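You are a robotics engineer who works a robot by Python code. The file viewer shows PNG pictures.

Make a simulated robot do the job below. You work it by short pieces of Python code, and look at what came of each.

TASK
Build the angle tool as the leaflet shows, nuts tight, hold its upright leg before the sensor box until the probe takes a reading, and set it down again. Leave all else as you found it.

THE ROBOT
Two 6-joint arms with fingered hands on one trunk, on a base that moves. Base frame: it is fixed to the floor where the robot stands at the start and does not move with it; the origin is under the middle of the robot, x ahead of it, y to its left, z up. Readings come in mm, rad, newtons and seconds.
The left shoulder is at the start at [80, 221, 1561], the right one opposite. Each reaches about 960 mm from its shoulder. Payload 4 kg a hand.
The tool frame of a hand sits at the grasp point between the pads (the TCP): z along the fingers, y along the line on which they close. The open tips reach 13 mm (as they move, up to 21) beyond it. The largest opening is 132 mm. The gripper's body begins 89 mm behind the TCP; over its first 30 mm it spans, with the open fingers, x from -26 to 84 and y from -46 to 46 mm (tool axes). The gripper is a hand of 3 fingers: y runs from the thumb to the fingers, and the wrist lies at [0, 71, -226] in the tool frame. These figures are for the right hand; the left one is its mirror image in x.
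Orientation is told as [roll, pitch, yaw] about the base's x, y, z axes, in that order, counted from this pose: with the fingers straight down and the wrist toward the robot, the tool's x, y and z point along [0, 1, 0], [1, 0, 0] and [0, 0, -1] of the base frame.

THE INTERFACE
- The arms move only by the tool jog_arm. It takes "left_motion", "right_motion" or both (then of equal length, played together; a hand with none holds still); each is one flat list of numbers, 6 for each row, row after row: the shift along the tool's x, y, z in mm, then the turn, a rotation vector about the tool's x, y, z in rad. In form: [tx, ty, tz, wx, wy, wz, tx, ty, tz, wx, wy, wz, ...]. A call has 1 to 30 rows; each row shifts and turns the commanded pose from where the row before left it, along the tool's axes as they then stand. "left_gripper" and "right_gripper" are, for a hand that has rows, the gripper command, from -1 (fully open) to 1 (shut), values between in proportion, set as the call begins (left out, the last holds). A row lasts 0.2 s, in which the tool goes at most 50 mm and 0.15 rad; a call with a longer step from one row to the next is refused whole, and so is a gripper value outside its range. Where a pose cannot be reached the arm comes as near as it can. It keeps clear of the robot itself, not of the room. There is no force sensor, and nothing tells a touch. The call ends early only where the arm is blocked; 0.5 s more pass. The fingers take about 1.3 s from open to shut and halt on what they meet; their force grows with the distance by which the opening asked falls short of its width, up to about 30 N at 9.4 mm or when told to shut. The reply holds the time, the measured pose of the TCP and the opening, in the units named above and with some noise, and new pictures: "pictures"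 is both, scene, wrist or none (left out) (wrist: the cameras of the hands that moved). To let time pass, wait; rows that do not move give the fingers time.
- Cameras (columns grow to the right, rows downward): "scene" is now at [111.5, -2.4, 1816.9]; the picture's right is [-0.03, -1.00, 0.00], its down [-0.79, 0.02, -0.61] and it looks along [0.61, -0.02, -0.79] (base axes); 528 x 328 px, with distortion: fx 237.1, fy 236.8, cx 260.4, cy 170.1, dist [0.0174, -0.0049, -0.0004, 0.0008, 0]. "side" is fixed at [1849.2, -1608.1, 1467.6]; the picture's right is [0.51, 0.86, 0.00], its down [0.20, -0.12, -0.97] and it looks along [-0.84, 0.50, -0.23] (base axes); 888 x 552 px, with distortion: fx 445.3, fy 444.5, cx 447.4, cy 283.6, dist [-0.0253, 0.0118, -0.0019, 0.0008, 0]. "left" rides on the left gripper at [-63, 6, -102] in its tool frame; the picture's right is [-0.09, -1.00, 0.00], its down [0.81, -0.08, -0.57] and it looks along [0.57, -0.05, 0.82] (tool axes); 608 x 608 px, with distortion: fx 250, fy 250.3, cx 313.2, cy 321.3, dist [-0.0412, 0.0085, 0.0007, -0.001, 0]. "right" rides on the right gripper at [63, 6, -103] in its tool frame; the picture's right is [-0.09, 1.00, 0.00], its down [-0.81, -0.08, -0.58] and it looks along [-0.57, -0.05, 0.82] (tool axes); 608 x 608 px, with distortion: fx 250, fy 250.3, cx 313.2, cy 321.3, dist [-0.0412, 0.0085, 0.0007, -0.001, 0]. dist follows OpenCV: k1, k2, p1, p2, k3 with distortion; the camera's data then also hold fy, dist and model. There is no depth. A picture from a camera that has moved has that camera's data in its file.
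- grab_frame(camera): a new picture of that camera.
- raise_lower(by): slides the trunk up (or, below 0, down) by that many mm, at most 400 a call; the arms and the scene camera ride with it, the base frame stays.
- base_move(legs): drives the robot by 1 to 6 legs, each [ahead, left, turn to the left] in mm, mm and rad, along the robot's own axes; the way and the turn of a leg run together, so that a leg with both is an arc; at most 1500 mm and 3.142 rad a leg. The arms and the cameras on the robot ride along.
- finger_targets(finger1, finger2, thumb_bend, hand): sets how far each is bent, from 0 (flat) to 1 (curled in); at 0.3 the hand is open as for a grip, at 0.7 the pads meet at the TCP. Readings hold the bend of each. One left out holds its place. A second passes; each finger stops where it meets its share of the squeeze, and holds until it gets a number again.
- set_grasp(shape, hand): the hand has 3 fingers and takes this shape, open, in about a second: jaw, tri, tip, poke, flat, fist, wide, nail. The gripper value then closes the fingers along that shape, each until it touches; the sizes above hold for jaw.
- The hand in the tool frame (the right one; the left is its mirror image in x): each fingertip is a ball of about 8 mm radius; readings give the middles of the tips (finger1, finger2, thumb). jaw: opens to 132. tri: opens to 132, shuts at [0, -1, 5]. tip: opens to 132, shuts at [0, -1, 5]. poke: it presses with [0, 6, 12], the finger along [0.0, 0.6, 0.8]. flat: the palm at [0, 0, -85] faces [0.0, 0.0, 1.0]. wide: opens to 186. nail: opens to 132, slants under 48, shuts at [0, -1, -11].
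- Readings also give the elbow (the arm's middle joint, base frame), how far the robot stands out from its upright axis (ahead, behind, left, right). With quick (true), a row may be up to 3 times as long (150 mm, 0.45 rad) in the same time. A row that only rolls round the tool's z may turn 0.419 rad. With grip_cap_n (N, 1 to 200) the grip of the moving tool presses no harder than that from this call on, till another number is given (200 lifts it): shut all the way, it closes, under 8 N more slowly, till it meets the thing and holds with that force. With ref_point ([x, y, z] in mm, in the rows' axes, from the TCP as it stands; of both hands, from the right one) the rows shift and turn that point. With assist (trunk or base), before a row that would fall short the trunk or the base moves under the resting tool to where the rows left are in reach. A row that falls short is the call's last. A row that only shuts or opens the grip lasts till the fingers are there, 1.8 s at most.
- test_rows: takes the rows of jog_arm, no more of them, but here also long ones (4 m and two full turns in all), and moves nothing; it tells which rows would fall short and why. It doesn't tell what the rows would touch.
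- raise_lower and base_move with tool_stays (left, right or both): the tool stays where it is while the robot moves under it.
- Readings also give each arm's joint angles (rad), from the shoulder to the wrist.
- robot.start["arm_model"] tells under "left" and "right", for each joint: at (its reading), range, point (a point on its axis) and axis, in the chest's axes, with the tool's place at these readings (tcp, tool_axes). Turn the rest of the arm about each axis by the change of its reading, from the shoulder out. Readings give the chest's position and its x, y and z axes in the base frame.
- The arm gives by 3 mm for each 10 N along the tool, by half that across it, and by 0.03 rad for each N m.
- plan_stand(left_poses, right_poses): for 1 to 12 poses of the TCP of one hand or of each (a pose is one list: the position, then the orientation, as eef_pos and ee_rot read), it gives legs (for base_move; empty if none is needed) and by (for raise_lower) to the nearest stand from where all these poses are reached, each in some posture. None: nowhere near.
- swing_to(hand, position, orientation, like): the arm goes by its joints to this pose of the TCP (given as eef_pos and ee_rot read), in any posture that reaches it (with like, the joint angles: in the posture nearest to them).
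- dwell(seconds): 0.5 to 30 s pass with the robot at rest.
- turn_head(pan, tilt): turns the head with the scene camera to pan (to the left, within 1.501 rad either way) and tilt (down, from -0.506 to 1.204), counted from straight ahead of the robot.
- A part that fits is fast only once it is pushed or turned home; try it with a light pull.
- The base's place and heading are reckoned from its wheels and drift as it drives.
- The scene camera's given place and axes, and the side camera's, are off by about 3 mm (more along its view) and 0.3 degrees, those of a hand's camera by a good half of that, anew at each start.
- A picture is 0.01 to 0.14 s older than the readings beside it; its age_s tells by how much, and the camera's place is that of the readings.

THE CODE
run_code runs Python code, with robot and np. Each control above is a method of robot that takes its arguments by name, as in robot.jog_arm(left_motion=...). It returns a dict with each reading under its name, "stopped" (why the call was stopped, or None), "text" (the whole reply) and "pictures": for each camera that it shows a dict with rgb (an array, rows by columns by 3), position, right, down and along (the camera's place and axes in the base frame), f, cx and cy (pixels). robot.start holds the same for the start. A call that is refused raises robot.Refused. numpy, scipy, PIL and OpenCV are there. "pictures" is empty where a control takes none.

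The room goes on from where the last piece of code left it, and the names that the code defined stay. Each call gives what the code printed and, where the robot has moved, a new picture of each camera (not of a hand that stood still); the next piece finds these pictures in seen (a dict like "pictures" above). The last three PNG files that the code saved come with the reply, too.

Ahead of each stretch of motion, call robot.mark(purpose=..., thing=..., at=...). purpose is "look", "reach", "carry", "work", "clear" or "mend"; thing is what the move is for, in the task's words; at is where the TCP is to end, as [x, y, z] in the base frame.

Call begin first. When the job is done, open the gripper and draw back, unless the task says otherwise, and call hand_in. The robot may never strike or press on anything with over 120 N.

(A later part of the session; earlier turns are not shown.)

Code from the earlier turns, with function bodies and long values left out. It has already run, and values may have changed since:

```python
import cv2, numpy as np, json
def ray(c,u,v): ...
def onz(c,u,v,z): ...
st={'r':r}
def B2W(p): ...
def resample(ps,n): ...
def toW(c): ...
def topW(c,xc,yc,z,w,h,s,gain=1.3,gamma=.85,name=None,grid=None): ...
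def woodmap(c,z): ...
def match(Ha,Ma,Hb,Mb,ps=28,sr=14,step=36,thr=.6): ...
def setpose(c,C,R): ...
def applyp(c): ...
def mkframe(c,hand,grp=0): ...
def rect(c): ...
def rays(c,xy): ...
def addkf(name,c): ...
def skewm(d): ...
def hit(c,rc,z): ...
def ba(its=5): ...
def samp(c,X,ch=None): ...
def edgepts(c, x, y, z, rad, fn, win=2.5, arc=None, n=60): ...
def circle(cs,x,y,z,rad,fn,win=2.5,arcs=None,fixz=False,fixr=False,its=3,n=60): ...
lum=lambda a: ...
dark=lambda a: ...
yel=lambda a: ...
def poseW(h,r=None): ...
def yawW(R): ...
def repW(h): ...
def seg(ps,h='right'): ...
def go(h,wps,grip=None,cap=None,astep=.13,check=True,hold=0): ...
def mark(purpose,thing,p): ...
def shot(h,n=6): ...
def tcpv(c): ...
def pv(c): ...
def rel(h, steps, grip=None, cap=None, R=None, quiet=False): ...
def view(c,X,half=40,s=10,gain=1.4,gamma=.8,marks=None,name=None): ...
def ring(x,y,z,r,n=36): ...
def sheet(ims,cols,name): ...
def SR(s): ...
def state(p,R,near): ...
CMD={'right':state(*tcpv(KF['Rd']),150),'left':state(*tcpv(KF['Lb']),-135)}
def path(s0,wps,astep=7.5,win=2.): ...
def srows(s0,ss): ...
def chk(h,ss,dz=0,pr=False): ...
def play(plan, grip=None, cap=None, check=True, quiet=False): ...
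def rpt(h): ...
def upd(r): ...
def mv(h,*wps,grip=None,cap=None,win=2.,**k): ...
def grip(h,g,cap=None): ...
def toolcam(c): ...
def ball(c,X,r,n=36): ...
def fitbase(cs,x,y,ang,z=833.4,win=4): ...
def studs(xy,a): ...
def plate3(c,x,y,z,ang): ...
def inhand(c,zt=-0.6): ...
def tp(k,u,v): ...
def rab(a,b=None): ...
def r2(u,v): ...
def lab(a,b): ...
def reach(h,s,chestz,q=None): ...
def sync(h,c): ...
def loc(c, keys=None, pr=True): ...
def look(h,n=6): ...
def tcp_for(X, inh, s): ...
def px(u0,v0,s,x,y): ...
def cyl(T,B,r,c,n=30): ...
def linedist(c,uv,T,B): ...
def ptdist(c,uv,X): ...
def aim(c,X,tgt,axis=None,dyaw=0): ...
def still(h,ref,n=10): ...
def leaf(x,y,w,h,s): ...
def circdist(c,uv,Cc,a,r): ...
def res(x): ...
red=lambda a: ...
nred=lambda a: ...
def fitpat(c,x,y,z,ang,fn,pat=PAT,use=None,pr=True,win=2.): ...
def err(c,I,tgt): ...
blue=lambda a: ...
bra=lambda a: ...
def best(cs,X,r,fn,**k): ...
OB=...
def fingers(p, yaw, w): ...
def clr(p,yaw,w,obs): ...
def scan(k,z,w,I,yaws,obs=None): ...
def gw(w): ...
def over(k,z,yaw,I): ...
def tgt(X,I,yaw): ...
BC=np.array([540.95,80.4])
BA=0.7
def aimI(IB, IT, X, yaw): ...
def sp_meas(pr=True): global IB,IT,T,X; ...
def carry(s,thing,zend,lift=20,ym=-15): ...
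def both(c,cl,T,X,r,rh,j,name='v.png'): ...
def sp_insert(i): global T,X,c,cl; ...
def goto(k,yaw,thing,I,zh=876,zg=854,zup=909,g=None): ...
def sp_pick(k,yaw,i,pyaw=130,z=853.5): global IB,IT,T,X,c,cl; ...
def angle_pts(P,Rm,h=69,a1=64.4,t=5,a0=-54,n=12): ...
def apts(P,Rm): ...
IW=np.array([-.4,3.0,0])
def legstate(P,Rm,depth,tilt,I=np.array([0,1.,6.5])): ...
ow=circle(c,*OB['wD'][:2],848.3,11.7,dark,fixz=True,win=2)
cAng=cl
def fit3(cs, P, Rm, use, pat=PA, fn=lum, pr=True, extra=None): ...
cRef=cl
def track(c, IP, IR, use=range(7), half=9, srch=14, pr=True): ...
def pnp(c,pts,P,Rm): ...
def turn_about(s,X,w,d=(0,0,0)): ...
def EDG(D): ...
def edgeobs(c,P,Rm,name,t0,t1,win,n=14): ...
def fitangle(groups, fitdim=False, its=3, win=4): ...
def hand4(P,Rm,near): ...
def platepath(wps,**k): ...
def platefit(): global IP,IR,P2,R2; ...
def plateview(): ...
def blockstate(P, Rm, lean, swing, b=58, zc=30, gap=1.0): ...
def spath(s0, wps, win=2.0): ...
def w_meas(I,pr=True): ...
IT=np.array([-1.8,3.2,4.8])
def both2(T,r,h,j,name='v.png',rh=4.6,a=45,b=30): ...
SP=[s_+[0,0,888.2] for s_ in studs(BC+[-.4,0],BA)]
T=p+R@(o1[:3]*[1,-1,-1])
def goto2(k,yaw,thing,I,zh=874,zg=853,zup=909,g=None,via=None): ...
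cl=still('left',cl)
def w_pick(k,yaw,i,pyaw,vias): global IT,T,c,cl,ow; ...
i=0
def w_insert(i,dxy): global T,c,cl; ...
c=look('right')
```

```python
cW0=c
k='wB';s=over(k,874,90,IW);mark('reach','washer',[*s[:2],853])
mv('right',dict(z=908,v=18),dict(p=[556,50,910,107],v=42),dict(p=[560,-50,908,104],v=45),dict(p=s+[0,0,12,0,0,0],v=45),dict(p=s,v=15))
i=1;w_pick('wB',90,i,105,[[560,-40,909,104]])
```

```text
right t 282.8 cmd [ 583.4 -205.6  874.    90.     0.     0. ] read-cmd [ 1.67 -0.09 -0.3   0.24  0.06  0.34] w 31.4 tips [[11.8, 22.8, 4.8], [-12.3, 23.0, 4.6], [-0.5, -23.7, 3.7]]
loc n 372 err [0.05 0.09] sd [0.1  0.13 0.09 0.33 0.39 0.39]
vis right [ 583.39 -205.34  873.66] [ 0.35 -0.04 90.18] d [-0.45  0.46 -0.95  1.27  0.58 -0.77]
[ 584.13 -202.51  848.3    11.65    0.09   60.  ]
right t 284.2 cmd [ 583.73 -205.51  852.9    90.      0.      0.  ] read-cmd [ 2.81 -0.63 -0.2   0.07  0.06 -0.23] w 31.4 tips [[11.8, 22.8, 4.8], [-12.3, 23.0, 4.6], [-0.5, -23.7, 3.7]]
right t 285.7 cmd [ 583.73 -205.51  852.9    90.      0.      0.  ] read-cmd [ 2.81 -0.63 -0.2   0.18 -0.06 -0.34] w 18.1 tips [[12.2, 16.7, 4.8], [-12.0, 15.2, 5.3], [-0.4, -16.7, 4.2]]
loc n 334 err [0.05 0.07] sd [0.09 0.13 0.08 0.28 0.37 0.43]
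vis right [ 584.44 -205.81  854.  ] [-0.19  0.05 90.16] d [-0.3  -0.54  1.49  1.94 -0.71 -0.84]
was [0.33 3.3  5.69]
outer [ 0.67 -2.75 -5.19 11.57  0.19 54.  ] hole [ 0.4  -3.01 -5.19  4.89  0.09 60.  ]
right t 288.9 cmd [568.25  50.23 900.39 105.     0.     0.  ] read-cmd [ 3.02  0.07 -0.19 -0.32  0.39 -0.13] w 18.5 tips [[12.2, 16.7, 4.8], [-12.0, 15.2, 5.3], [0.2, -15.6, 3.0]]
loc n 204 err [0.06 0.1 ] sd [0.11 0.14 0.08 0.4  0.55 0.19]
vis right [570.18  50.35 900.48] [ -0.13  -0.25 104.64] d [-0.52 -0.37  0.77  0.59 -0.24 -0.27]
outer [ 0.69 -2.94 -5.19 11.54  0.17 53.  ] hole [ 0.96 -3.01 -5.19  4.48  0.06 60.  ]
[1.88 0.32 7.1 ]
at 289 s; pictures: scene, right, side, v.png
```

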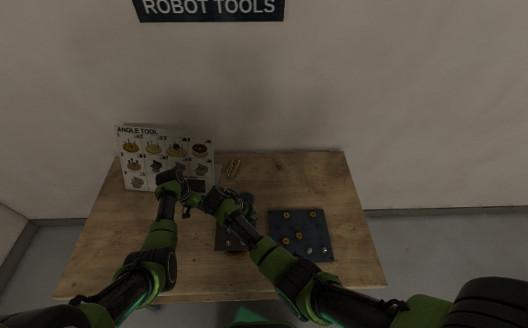

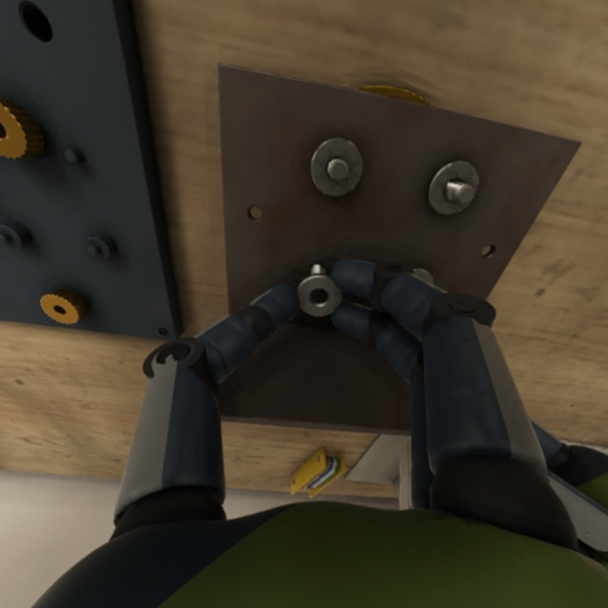

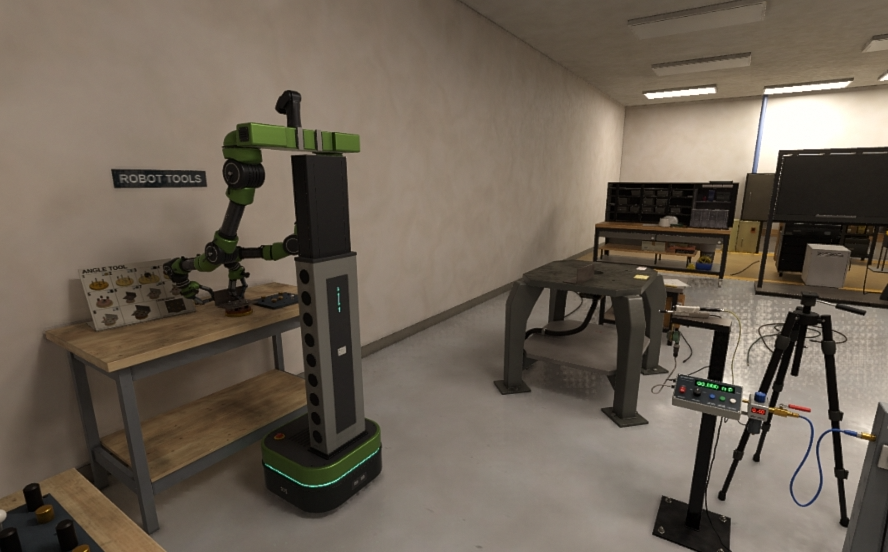

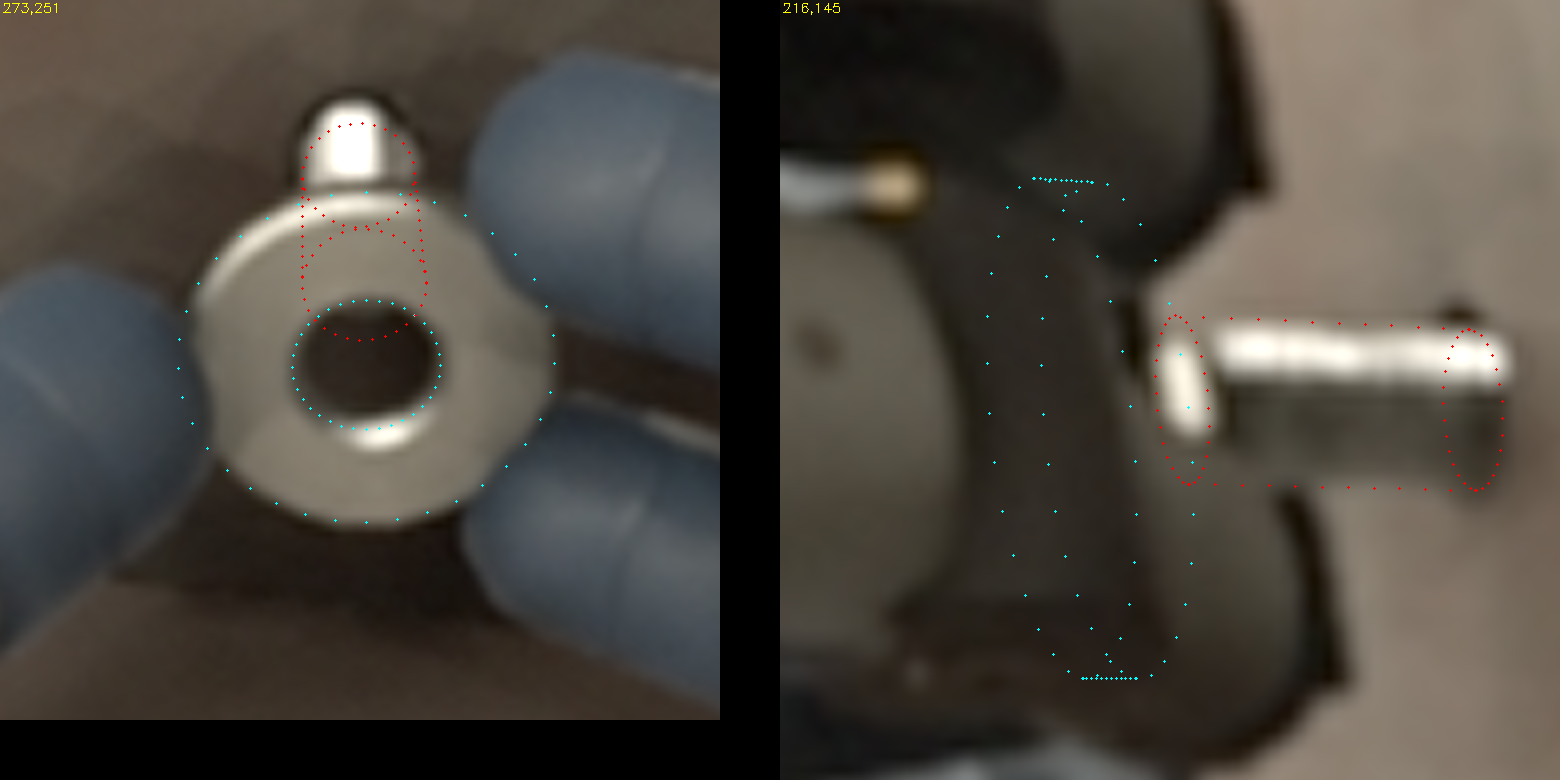

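```python
w_insert(i,(-2.1,-.4))
c=look('right');cl=still('left',cl)
sheet([view(c,np.r_[SP[i][:2],875],half=60,s=6,gain=2.2,gamma=.7),view(cl,np.r_[BC,878],half=120,s=3,gain=2.2,gamma=.7)],2,'b.png')
```

```text
right t 290.6 cmd [568.08  49.95 887.   104.64   0.28  -0.06] read-cmd [ 0.01  0.37 -0.1   0.04  0.12 -0.08] w 18.5 tips [[12.2, 16.7, 4.8], [-12.0, 15.2, 5.3], [0.2, -15.6, 3.0]]
loc n 177 err [0.05 0.11] sd [0.11 0.15 0.09 0.43 0.59 0.22]
vis right [567.1   49.7  887.75] [ -0.12  -0.23 104.63] d [ 0.02  0.02 -0.25 -0.8  -0.23 -0.48]
outer [ 0.54 -2.98 -5.19 11.68  0.12 50.  ] hole [ 0.14 -3.15 -5.19  5.23  0.13 44.  ]
[-1.06 -0.25 -5.63]
right t 291.8 cmd [568.08  49.95 887.   104.64   0.28  -0.06] read-cmd [-0.08  0.19 -0.3   0.04  0.12 -0.08] w 31.4 tips [[12.3, 22.3, 4.8], [-11.6, 23.8, 5.1], [0.1, -24.4, 3.5]]
loc n 159 err [0.05 0.09] sd [0.11 0.16 0.09 0.44 0.6  0.22]
vis right [566.92  49.51 887.53] [ -0.12  -0.23 104.61] d [-0.07  0.04 -0.28 -0.61 -0.38 -0.53]
at 292 s; pictures: scene, right, side, v0.png, b.png
```

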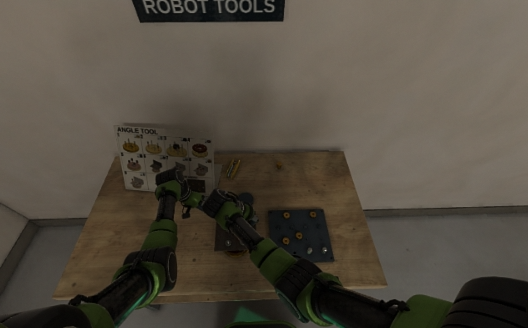

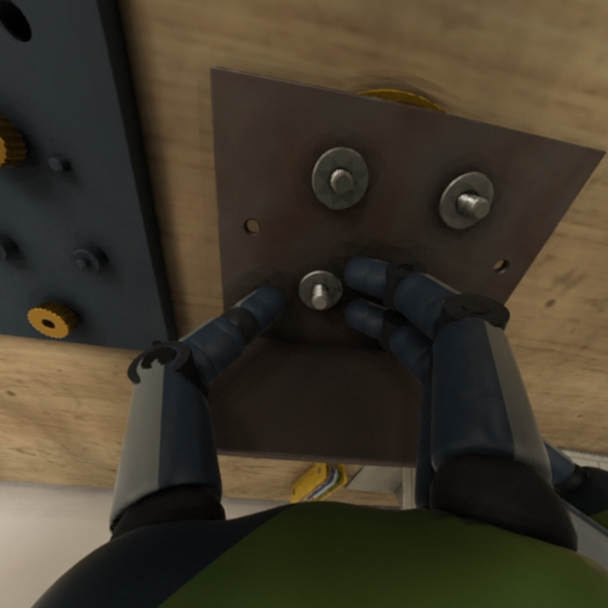

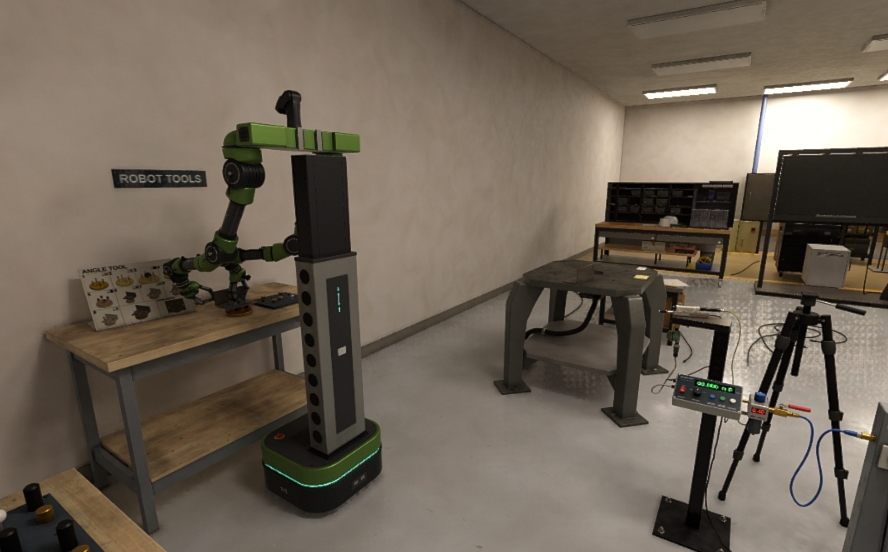

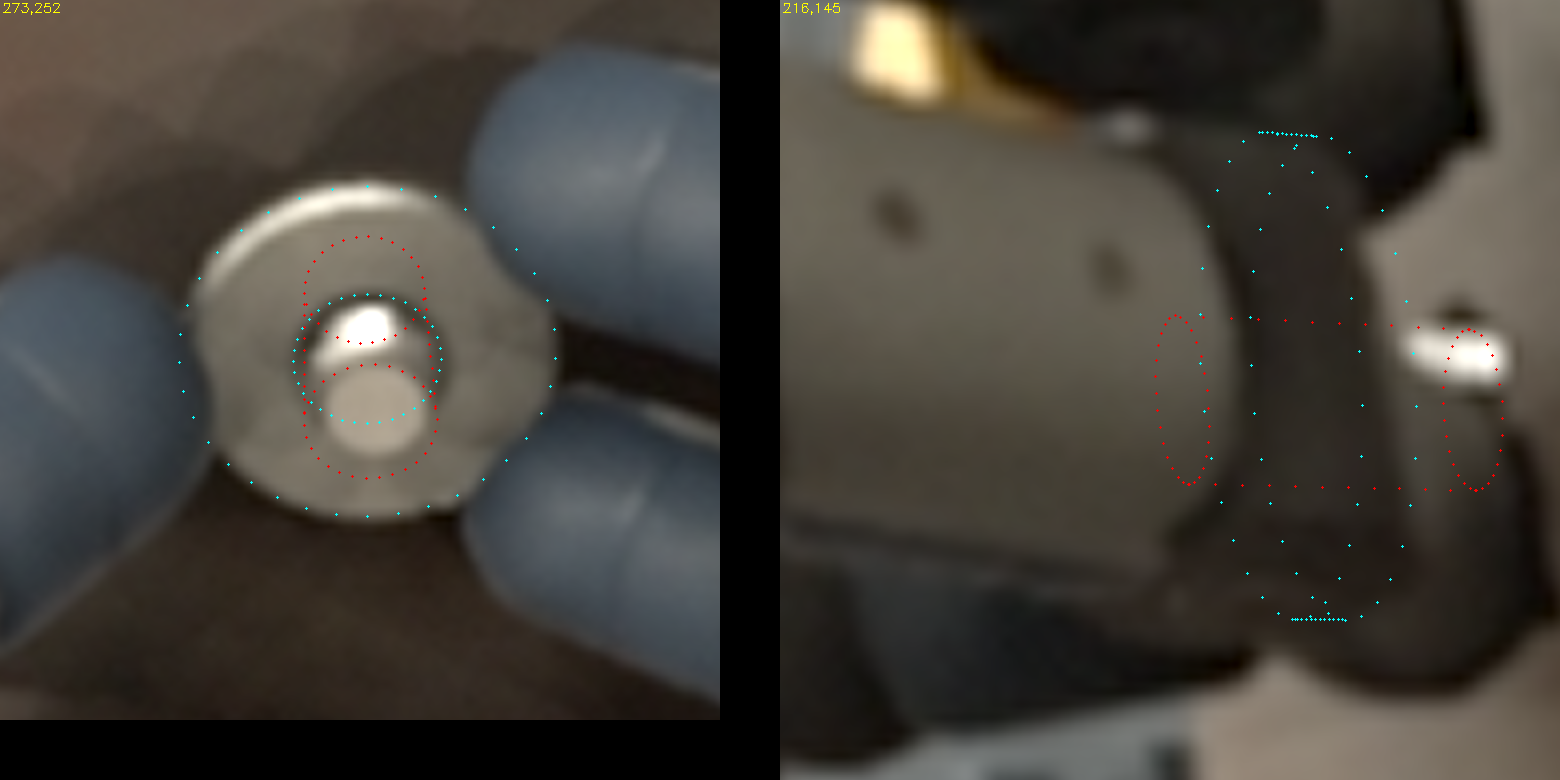

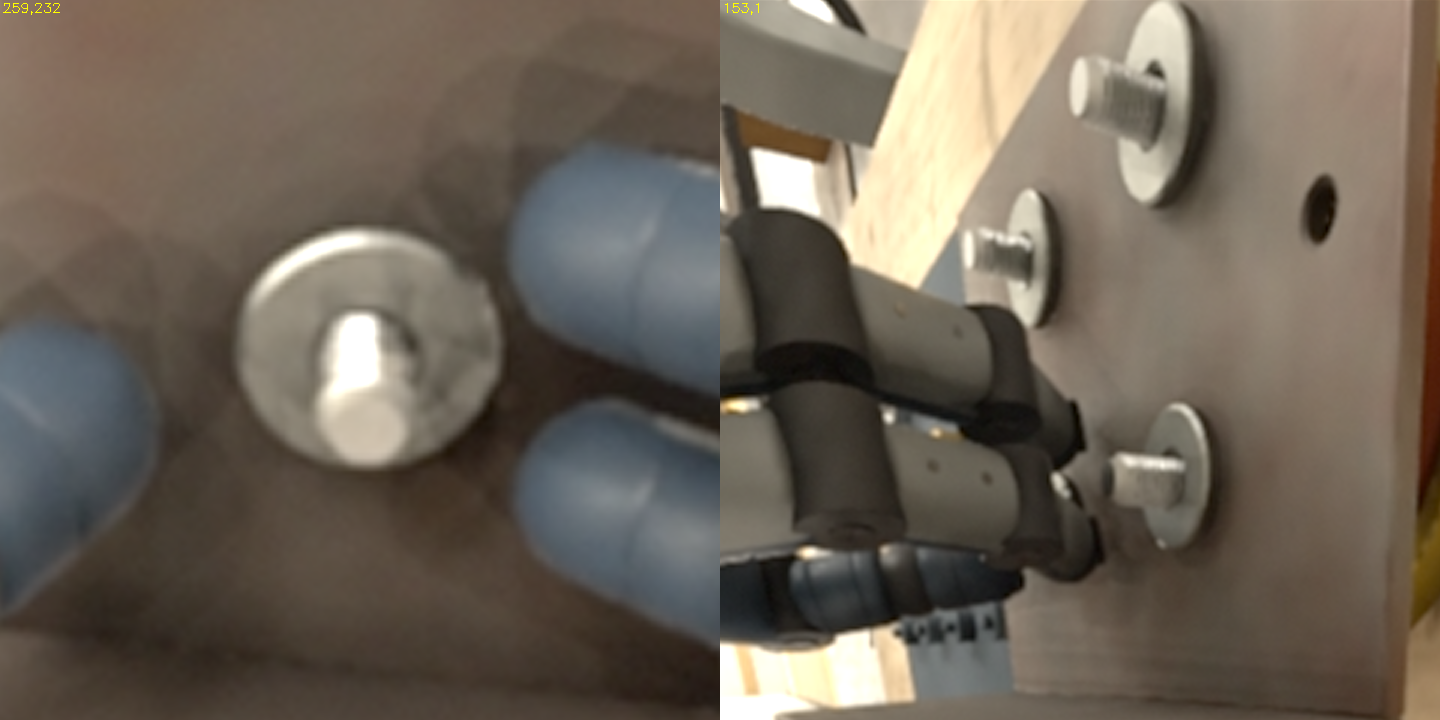

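```python
cW1=c
for k_,xy in dict(qA=(584.2,-258.4),qB=(584,-202.5),qC=(583.9,-146.7),qD=(583.7,-90.7)).items(): OB[k_]=(*xy,7,848)
IN=np.array([-.3,3.1,0])
for k_ in ('nutD','nutC','nutB','nutA'): scan(k_,852.5,33,IN,range(90,200,10))
for j in (1,2,3): print(j,circle([cW0,cW1],*SP[j],2.9,dark,win=1.2), SP[j])
for j in (2,3): print('washer',j,circle([cW0,cW1],*SP[j][:2],874,11.6,dark,win=2))
for j in (2,3):
    for cz in (1540,1550,1560,1575):
        print(j,cz,[[round(reach('right',[*SP[j][:2],z,yaw],cz)[1]) for yaw in (-60,-30,0,20,40,60,90,200)] for z in (886,902)])
for j in (0,1):
    for cz in (1490,1500,1510,1520):
        print(j,cz,[[round(reach('right',[*SP[j][:2],z,yaw],cz)[1]) for yaw in (50,60,75,90,130)] for z in (886,902)])
sheet([view(cl,np.array([523.2,-116,845]),half=20,s=20,gain=2,gamma=.7),view(cW1,np.array([633.6,-129.3,845]),half=40,s=10,gain=2,gamma=.7),view(cRef,onz(cRef,358,482,0)*0+ray(cRef,358,482)[0]+ray(cRef,358,482)[1]*200,half=50,s=8,gain=2,gamma=.7),view(cAng,ray(cAng,365,440)[0]+ray(cAng,365,440)[1]*200,half=50,s=8,gain=2,gamma=.7)],2,'b.png')
```

```text
nutD 852.5 33 90:-4.2 100:-4.2 110:-3.7 120:-1.9 130:1.7 140:6.1 150:10.8 160:15.3 170:19.8 180:17.3 190:13.3
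nutC 852.5 33 90:-4.2 100:-4.0 110:-1.0 120:1.2 130:-2.5 140:-4.2 150:-4.2 160:-2.9 170:0.7 180:4.8 190:4.5
nutB 852.5 33 90:24.5 100:20.8 110:18.2 120:17.0 130:17.7 140:18.1 150:14.1 160:10.6 170:8.4 180:8.2 190:9.8
nutA 852.5 33 90:25.2 100:21.6 110:18.9 120:17.8 130:18.6 140:17.7 150:13.8 160:10.4 170:8.4 180:8.4 190:10.3
1 [566.07  52.84 888.09   3.09   0.06  94.  ] [566.89  52.72 888.2 ]
2 [513.25 108.43 887.09   3.43   0.13  89.  ] [514.21 108.08 888.2 ]
3 [513.97  52.62 888.87   3.12   0.15  95.  ] [514.89  52.08 888.2 ]
washer 2 [512.83 107.92 875.21  11.42   0.11 118.  ]
washer 3 [514.15  52.27 875.03  11.41   0.1  120.  ]
2 1540 [[0, 0, 0, 0, 0, 0, 0, 0], [0, 0, 0, 2, 10, 5, 0, 0]]
2 1550 [[0, 0, 0, 0, 0, 0, 0, 0], [0, 0, 0, 0, 0, 0, 0, 0]]
2 1560 [[0, 0, 0, 0, 0, 0, 0, 0], [0, 0, 0, 0, 0, 0, 0, 0]]
2 1575 [[0, 0, 0, 0, 4, 2, 0, 0], [0, 0, 0, 0, 0, 0, 0, 0]]
3 1540 [[0, 0, 0, 15, 21, 11, 0, 0], [0, 0, 11, 34, 40, 29, 0, 0]]
3 1550 [[0, 0, 0, 3, 9, 0, 0, 0], [0, 0, 1, 22, 28, 18, 0, 0]]
3 1560 [[0, 0, 0, 0, 0, 0, 0, 0], [0, 0, 0, 11, 16, 6, 0, 0]]
3 1575 [[0, 0, 0, 0, 0, 0, 0, 0], [0, 0, 0, 0, 0, 0, 0, 0]]
0 1490 [[3, 0, 0, 0, 0], [27, 22, 7, 0, 0]]
0 1500 [[0, 0, 0, 0, 0], [12, 8, 0, 0, 0]]
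0 1510 [[0, 0, 0, 0, 0], [0, 0, 0, 0, 0]]
0 1520 [[2, 0, 0, 0, 0], [0, 0, 0, 0, 0]]
1 1490 [[40, 31, 11, 0, 0], [59, 49, 26, 0, 0]]
1 1500 [[28, 20, 1, 0, 0], [47, 38, 16, 0, 0]]
1 1510 [[16, 8, 0, 0, 0], [36, 27, 7, 0, 0]]
1 1520 [[3, 0, 0, 0, 0], [23, 15, 0, 0, 0]]
at 292 s; pictures: b.png
```

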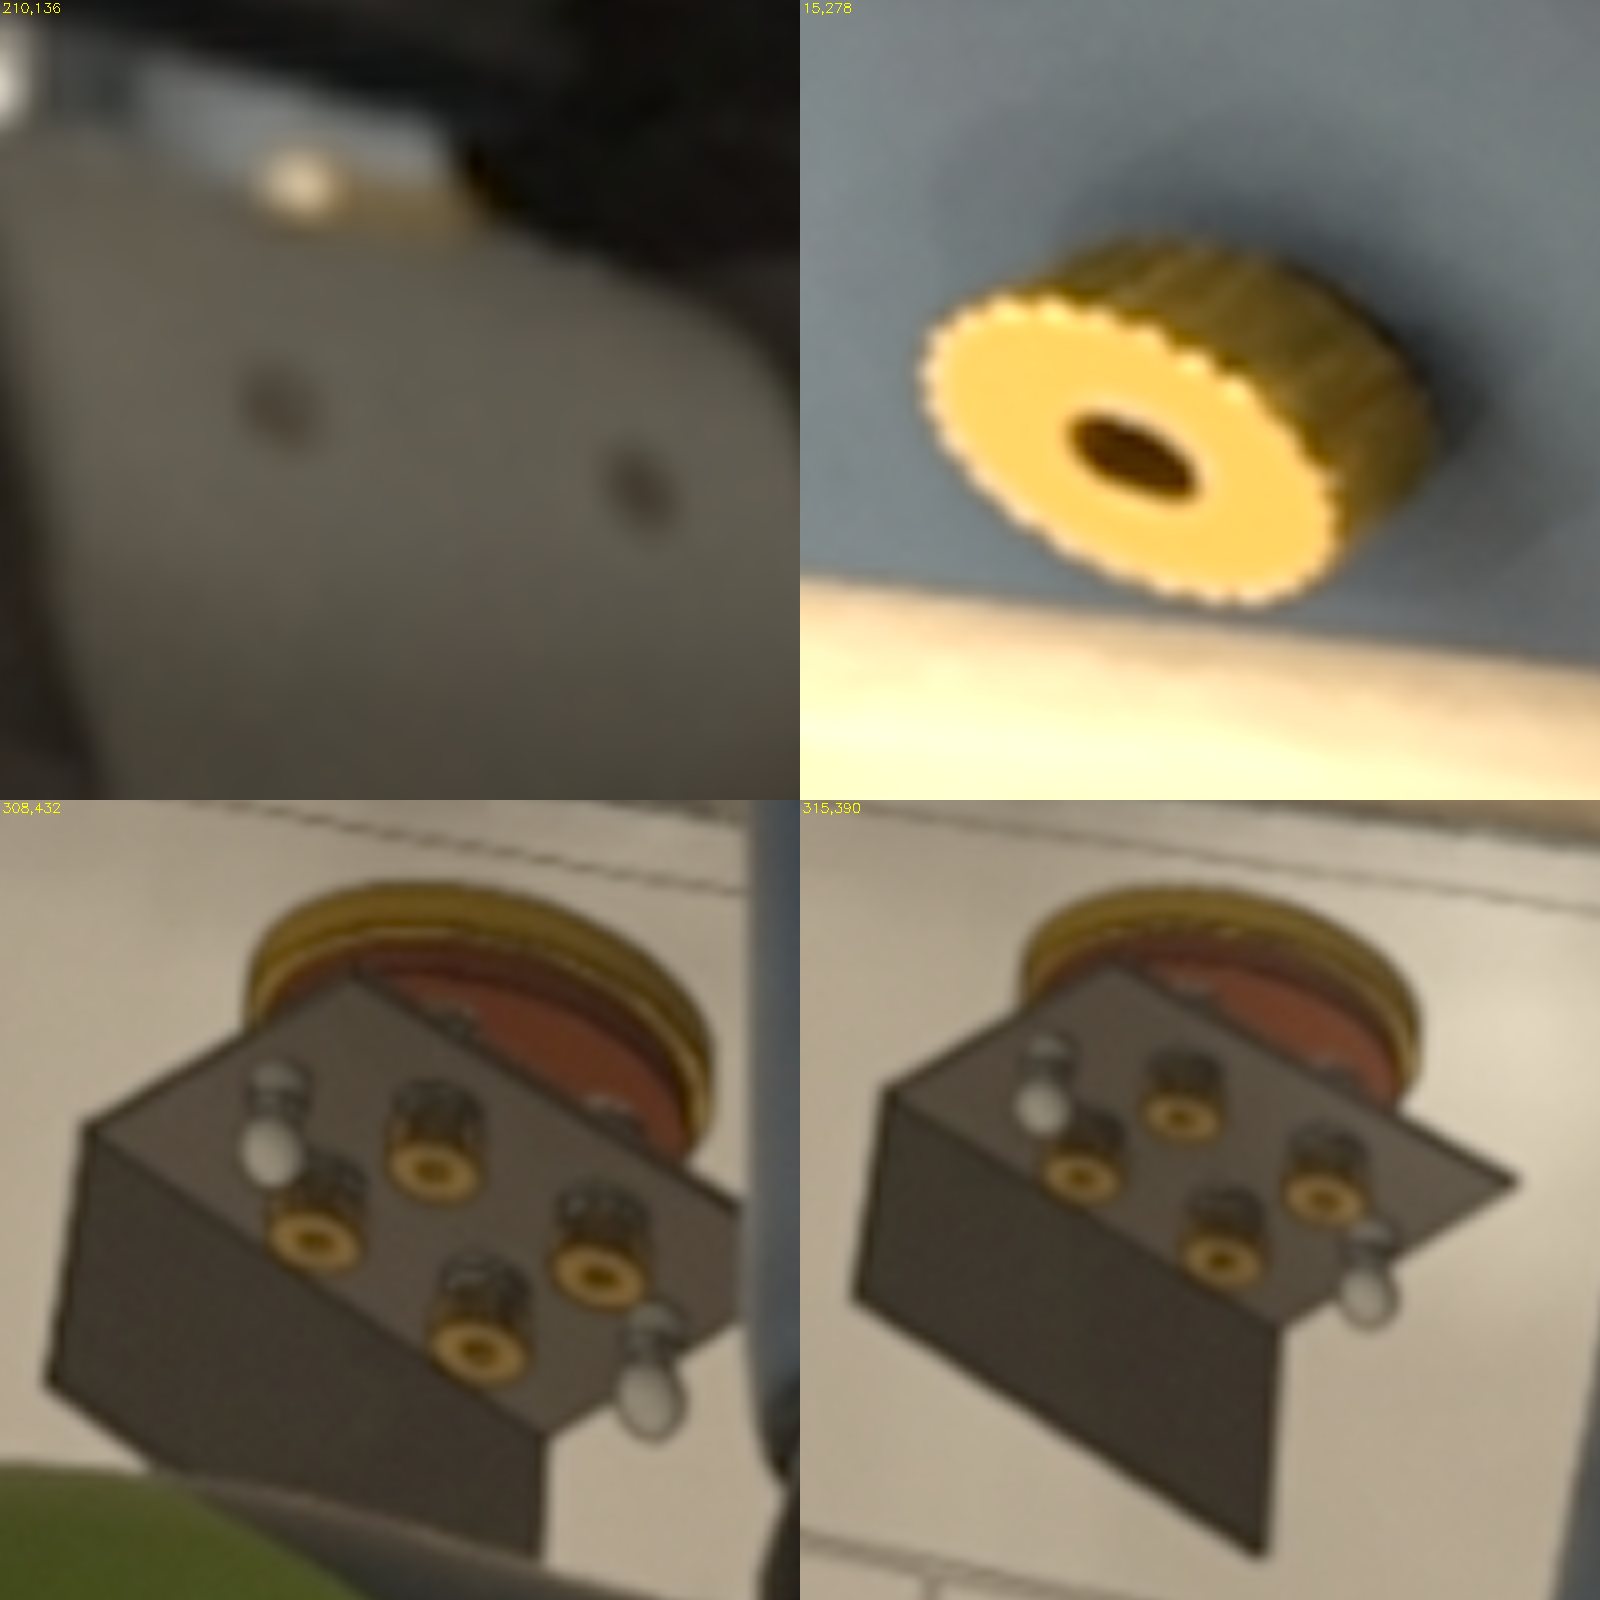

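```python
BC=np.array([539.7,80.75]);SP=[s_+[0,0,888.2] for s_ in studs(BC,BA)]
print('left reach',reach('left',CMD['left'],1568,q=[0,-.4,0,1.2,.5,-1.5,-1.5]), [round(reach('right',[*OB[k_][:2],852,yaw],1568)[1]) for k_,yaw in (('nutD',178),('nutC',182))])
assert reach('left',CMD['left'],1572,q=[0,-.4,0,1.2,.5,-1.5,-1.5])[1]<1
print(st['r']['chest position'])
mark('clear','washer',CMD['right'][:3]+[0,0,66])
z0=poseW('right')[0][2]
upd(robot.raise_lower(by=66,tool_stays='left'))
CMD['right'][2]+=poseW('right')[0][2]-z0;print(st['r']['chest position']);rpt('left');rpt('right')
k='nutD';s=over(k,874,178,IN);mark('reach','knurled nut',[*s[:2],852.5])
mv('right',dict(p=[540,-10,935,125,0,0],v=42,a=8.4),dict(p=s+[0,0,14,-4,0,0],v=42,a=8.4),dict(p=s,v=14),grip=gw(33))
c=look('right');cl=look('left')
on=circle(c,*OB[k][:2],850.8,12.8,bra,fixz=True,win=2);print(on)
sheet([view(c,on[:3],half=50,s=8,gain=1.8,gamma=.75,marks=[ring(*on[:4]),ring(*on[:3],4)]),view(cl,np.r_[BC,878],half=130,s=3,gain=2.2,gamma=.7,marks=[cyl(SP[j],np.r_[SP[j][:2],875],4,cl) for j in range(4)])],2,'b.png')
```

```text
left reach (array([ 0.14,  0.57,  0.  ,  0.52,  0.29, -1.22, -2.07]), np.float64(0.0032266446646657676)) [0, 0]
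[-123.2, -1132.7, 1501.0]
[-124.1, -1132.7, 1564.8]
left t 293.6 cmd [634.53 146.59 896.87 -97.39 -56.27  11.21] read-cmd [ 0.49  2.47 -0.77 -0.11 -0.3   0.02] w 0.0 tips [[-11.8, -0.5, 3.1], [11.7, -1.4, 2.3], [-0.6, -0.5, -0.2]]
right t 293.6 cmd [568.08  49.95 953.1  104.64   0.28  -0.06] read-cmd [-0.56 -0.68 -0.3   0.04  0.12 -0.08] w 31.5 tips [[12.3, 22.3, 4.8], [-11.6, 23.8, 5.1], [0.1, -24.4, 3.5]]
right t 296.4 cmd [ 526.29 -116.41  874.    178.      0.      0.  ] read-cmd [ 1.55 -1.17 -0.3   0.36 -0.17  0.12] w 34.5 tips [[12.1, 24.8, 5.4], [-12.1, 24.5, 4.7], [-0.1, -25.8, 2.8]]
loc n 180 err [0.04 0.15] sd [0.1  0.13 0.09 0.53 0.26 0.31]
vis right [ 526.45 -117.48  874.5 ] [  0.28  -0.05 178.31] d [ 0.93  0.61  0.11 -0.4  -0.67  1.47]
loc n 183 err [0.05 0.15] sd [0.09 0.11 0.14 0.68 0.56 0.55]
vis left [634.78 149.07 896.1 ] [  -0.02  -57.17 -103.54] d [-0.48  0.26 -1.86 -0.46  0.37  1.3 ]
[ 523.24 -115.73  850.8    12.78    0.07   60.  ]
at 296 s; pictures: scene, right, side, b.png
```

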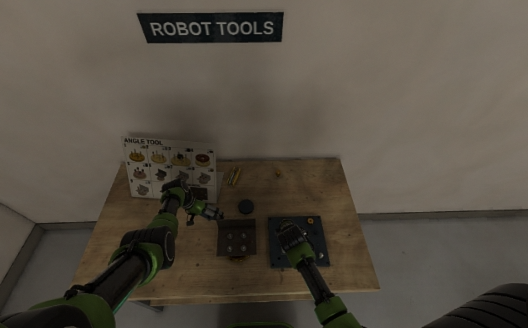

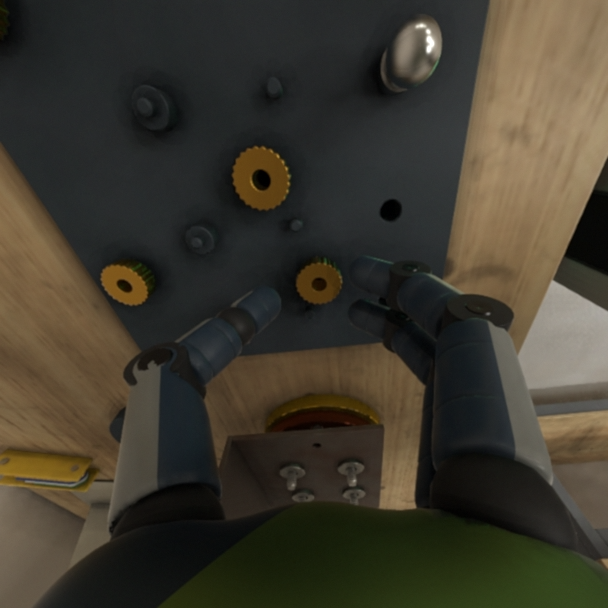

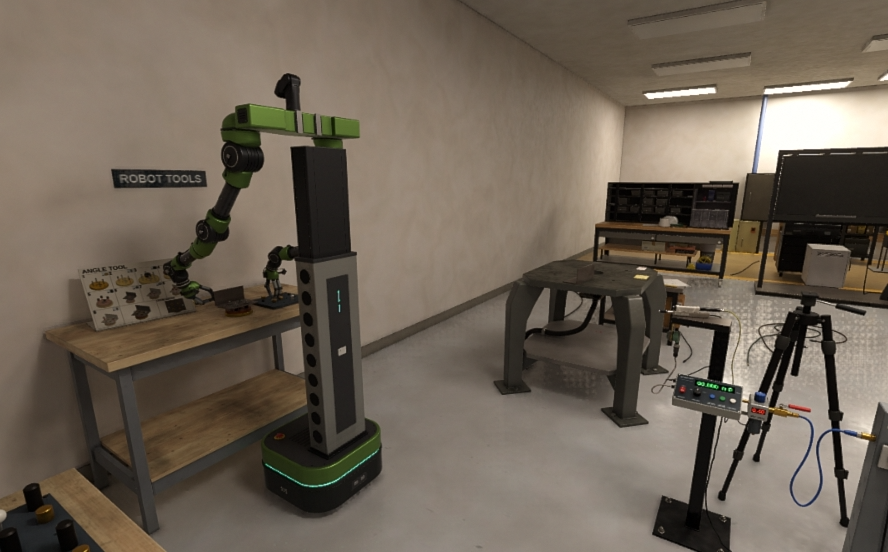

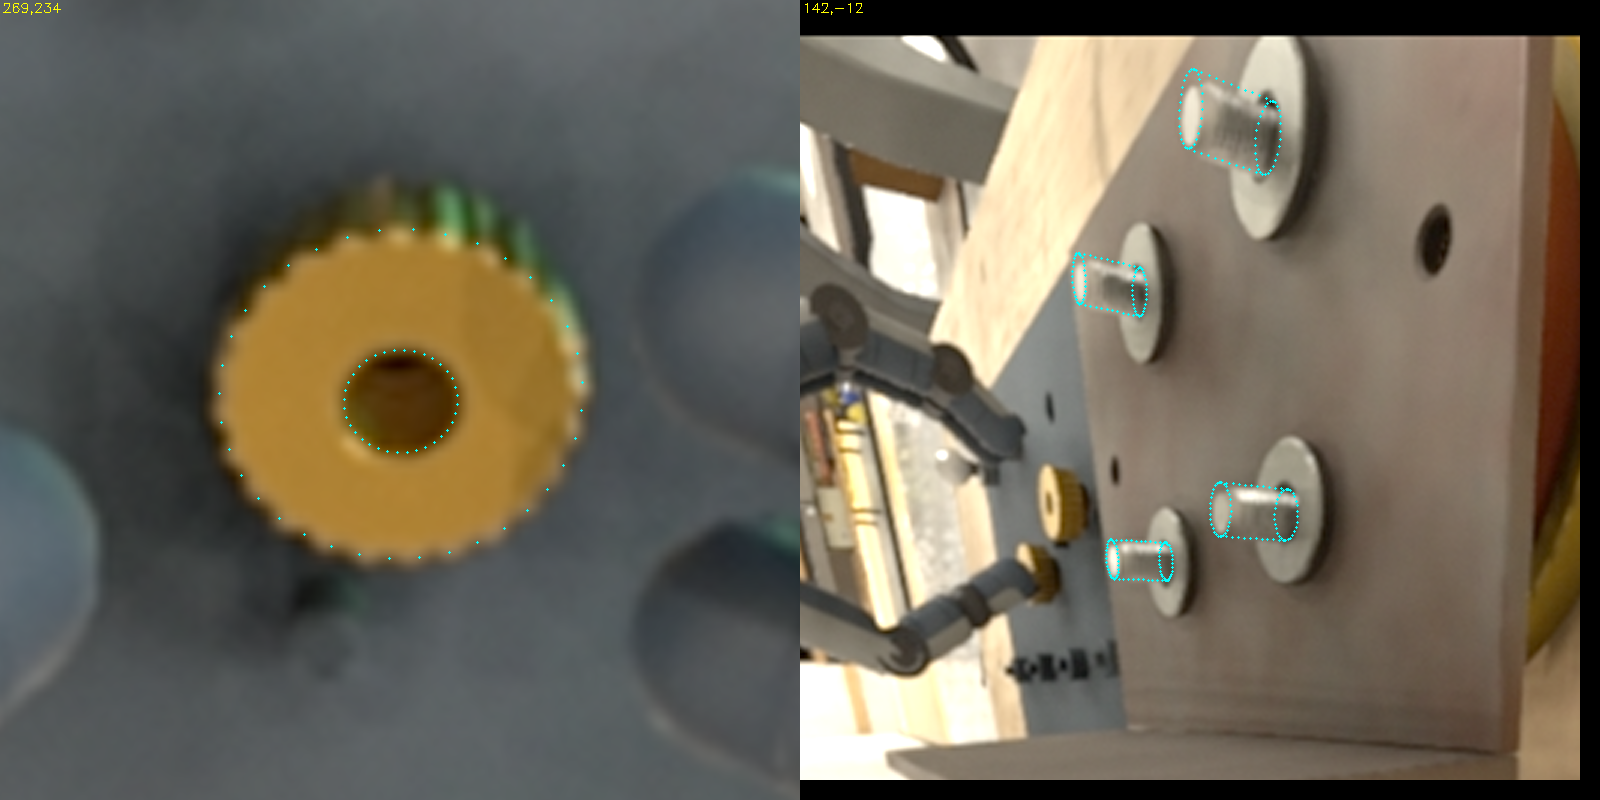

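```python
def n_meas(I,pr=True):
    t=inhand(c);F=np.array([1,-1,-1.])
    o1=circle(t,*(I*F),12.8,bra,fixz=True,win=2);o2=circle(t,*o1[:3],4.1,lum,fixz=True,win=1.5)
    if pr: print('outer',o1,'hole',o2)
    return o1,o2
def both3(T,j,name='v.png',Rn=None):
    a=np.array([0,0,1.]) if Rn is None else Rn
    sheet([view(c,T,half=45,s=9,gain=1.8,gamma=.75,marks=[ring(*T,4.1),ring(*T,12.8),(ring(*(T-a*10),12.8),(0,255,0)),(cyl(SP[j],np.r_[SP[j][:2],875],4,c),(255,0,0))]),view(cl,SP[j]+[0,0,3],half=45,s=9,gain=2.2,gamma=.7,marks=[cyl(T,T-a*10,12.8,cl),(ring(*(T-a*14.8),8),(0,255,0)),(cyl(SP[j],np.r_[SP[j][:2],875],4,cl),(255,0,0))])],2,name)
def n_pick(k,yaw,i,pyaw,vias):
    global c,cl,IT,T
    sync('right',c);OB[k]=(on[0],on[1],12.8,851)
    mv('right',dict(p=over(k,852.4,yaw,IN),v=10));grip('right',gw(14),8)
    c=look('right');p,R=tcpv(c);IT=R.T@(on[:3]-p);print('was',IT);o1,o2=n_meas(IT);IT=o1[:3]*[1,-1,-1]
    if not(18<st['r']['right_grip_width']<24 and np.linalg.norm(IT[:2]-[-.5,3])<2.5):
        view(c,p+R@IT,half=50,s=10,gain=1.8,gamma=.75,name='b.png');raise Exception('check')
    sync('right',c);del OB[k];s=tgt(SP[i]+[0,0,14.8+3],IT,pyaw);mark('carry','knurled nut',[*s[:2],900])
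    mv('right',dict(d=[0,0,25],v=14),*[dict(p=v_,v=42) for v_ in vias],dict(p=s+[0,-2,5,0,0,0],v=30),dict(p=s,v=5))
    c=look('right');cl=still('left',cl);p,R=tcpv(c);o1,o2=n_meas(IT);IT=o1[:3]*[1,-1,-1];T=p+R@IT;print(T-SP[i]);both3(T,i)
i=3;n_pick('nutD',178,i,200,[[520,-30,912,188]])
print([l for l in st['r']['text'].split('\n') if 'allow' in l or 'joint' in l])
```

```text
right t 297.7 cmd [ 526.32 -116.14  852.4   178.      0.      0.  ] read-cmd [-0.05  0.08  0.1  -0.1   0.29  0.22] w 34.5 tips [[12.1, 24.8, 5.4], [-12.1, 24.5, 4.7], [-0.1, -25.8, 2.8]]
right t 299.0 cmd [ 526.32 -116.14  852.4   178.      0.      0.  ] read-cmd [ 0.13 -0.01 -0.1  -0.1   0.29  0.22] w 20.0 tips [[12.4, 17.9, 5.6], [-11.8, 18.3, 4.6], [0.2, -16.9, 2.9]]
loc n 138 err [0.04 0.18] sd [0.12 0.17 0.1  0.66 0.33 0.43]
vis right [ 526.37 -115.95  852.14] [ -0.2   -0.15 177.82] d [ 1.23  0.7  -1.66  1.47  0.91  0.81]
was [-0.1   3.14  1.35]
outer [-0.34 -3.74 -1.35 12.77  0.16 60.  ] hole [-0.39 -3.84 -1.35  4.27  0.04 60.  ]
right t 301.5 cmd [517.67  53.39 907.35 200.     0.     0.  ] read-cmd [ 0.3  -0.71  0.05  0.08  0.01 -0.18] w 19.2 tips [[12.4, 17.9, 5.6], [-11.8, 18.3, 4.6], [0.5, -15.3, 3.1]]
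loc n 223 err [0.05 0.19] sd [0.15 0.13 0.11 0.49 0.56 0.25]
vis right [517.47  53.36 907.67] [   0.15    0.17 -159.85] d [ 1.18 -0.3  -0.58 -0.73 -1.04  2.51]
outer [-0.26 -3.87 -1.35 12.64  0.13 60.  ] hole [-0.4  -3.87 -1.35  4.26  0.02 60.  ]
[-0.29 -0.16 18.11]
['left_joint angles: [0.15, 0.545, 0.0, 0.576, 0.295, -1.246, -2.068]', 'right_joint angles: [-0.707, 0.024, 0.0, 1.491, -0.3, -0.867, -2.669]', "right joints allow a turn about the tool's z of: [2.443, -0.175]"]
at 301 s; pictures: scene, right, side, v.png
```

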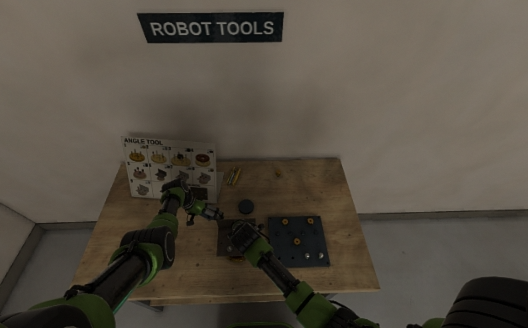

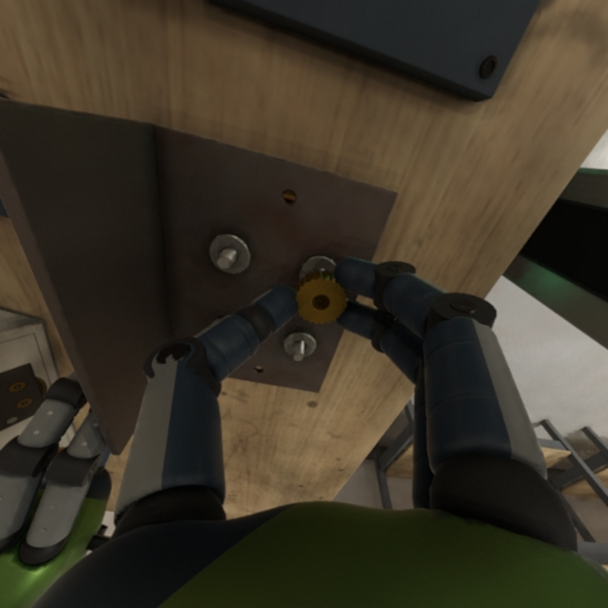

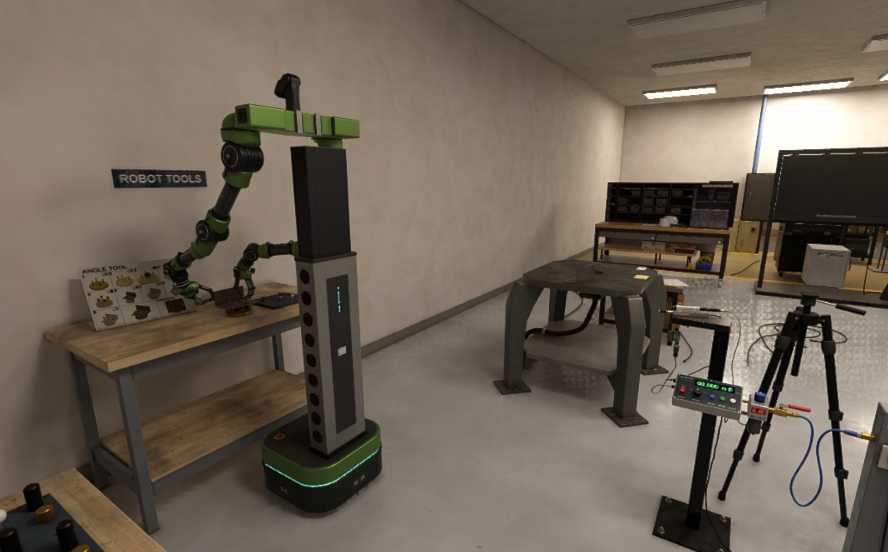

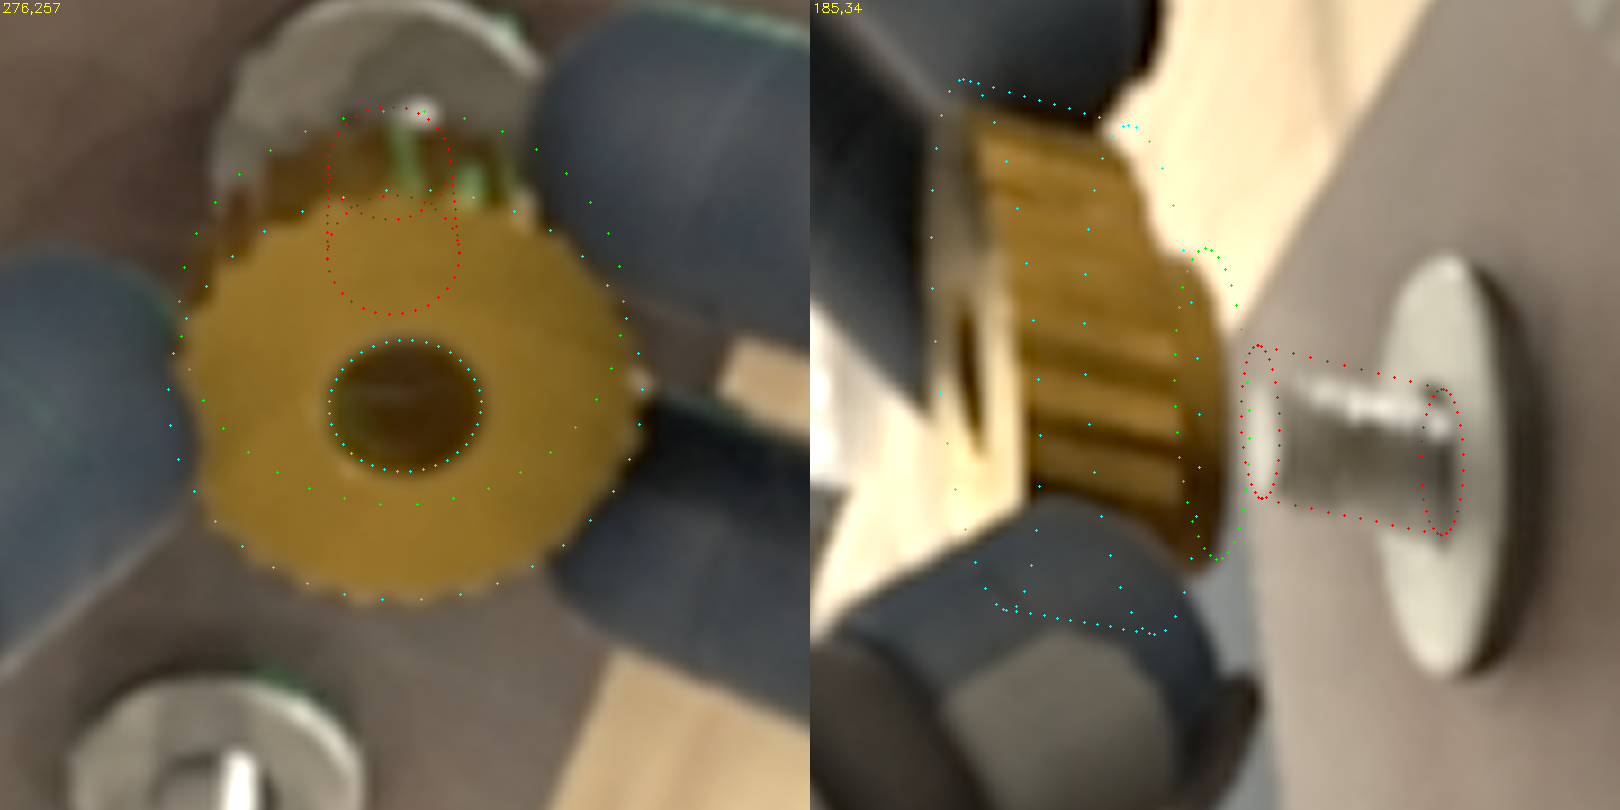

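```python
sync('right',c)
mv('right',dict(d=[.2,.2,-8],v=2))
c=look('right');cl=still('left',cl);p,R=tcpv(c);o1,o2=n_meas(IT);T=p+R@(o1[:3]*[1,-1,-1]);print(T-SP[i]);both3(T,i)
```

```text
right t 303.0 cmd [517.67  53.56 899.67 200.15  -0.09  -0.22] read-cmd [ 0.65 -0.84  0.53 -0.08  0.09  0.04] w 19.2 tips [[12.4, 17.9, 5.6], [-11.8, 18.3, 4.6], [0.5, -15.3, 3.1]]
loc n 206 err [0.04 0.19] sd [0.17 0.13 0.11 0.5  0.71 0.26]
vis right [517.99  53.99 900.15] [   0.06    0.21 -159.91] d [ 0.83  0.55  1.2   1.35 -1.28  1.97]
outer [-0.26 -3.89 -1.35 12.62  0.12 60.  ] hole [-0.4  -3.93 -1.35  4.25  0.03 60.  ]
[ 0.21  0.46 10.59]
at 303 s; pictures: scene, right, side, v.png
```

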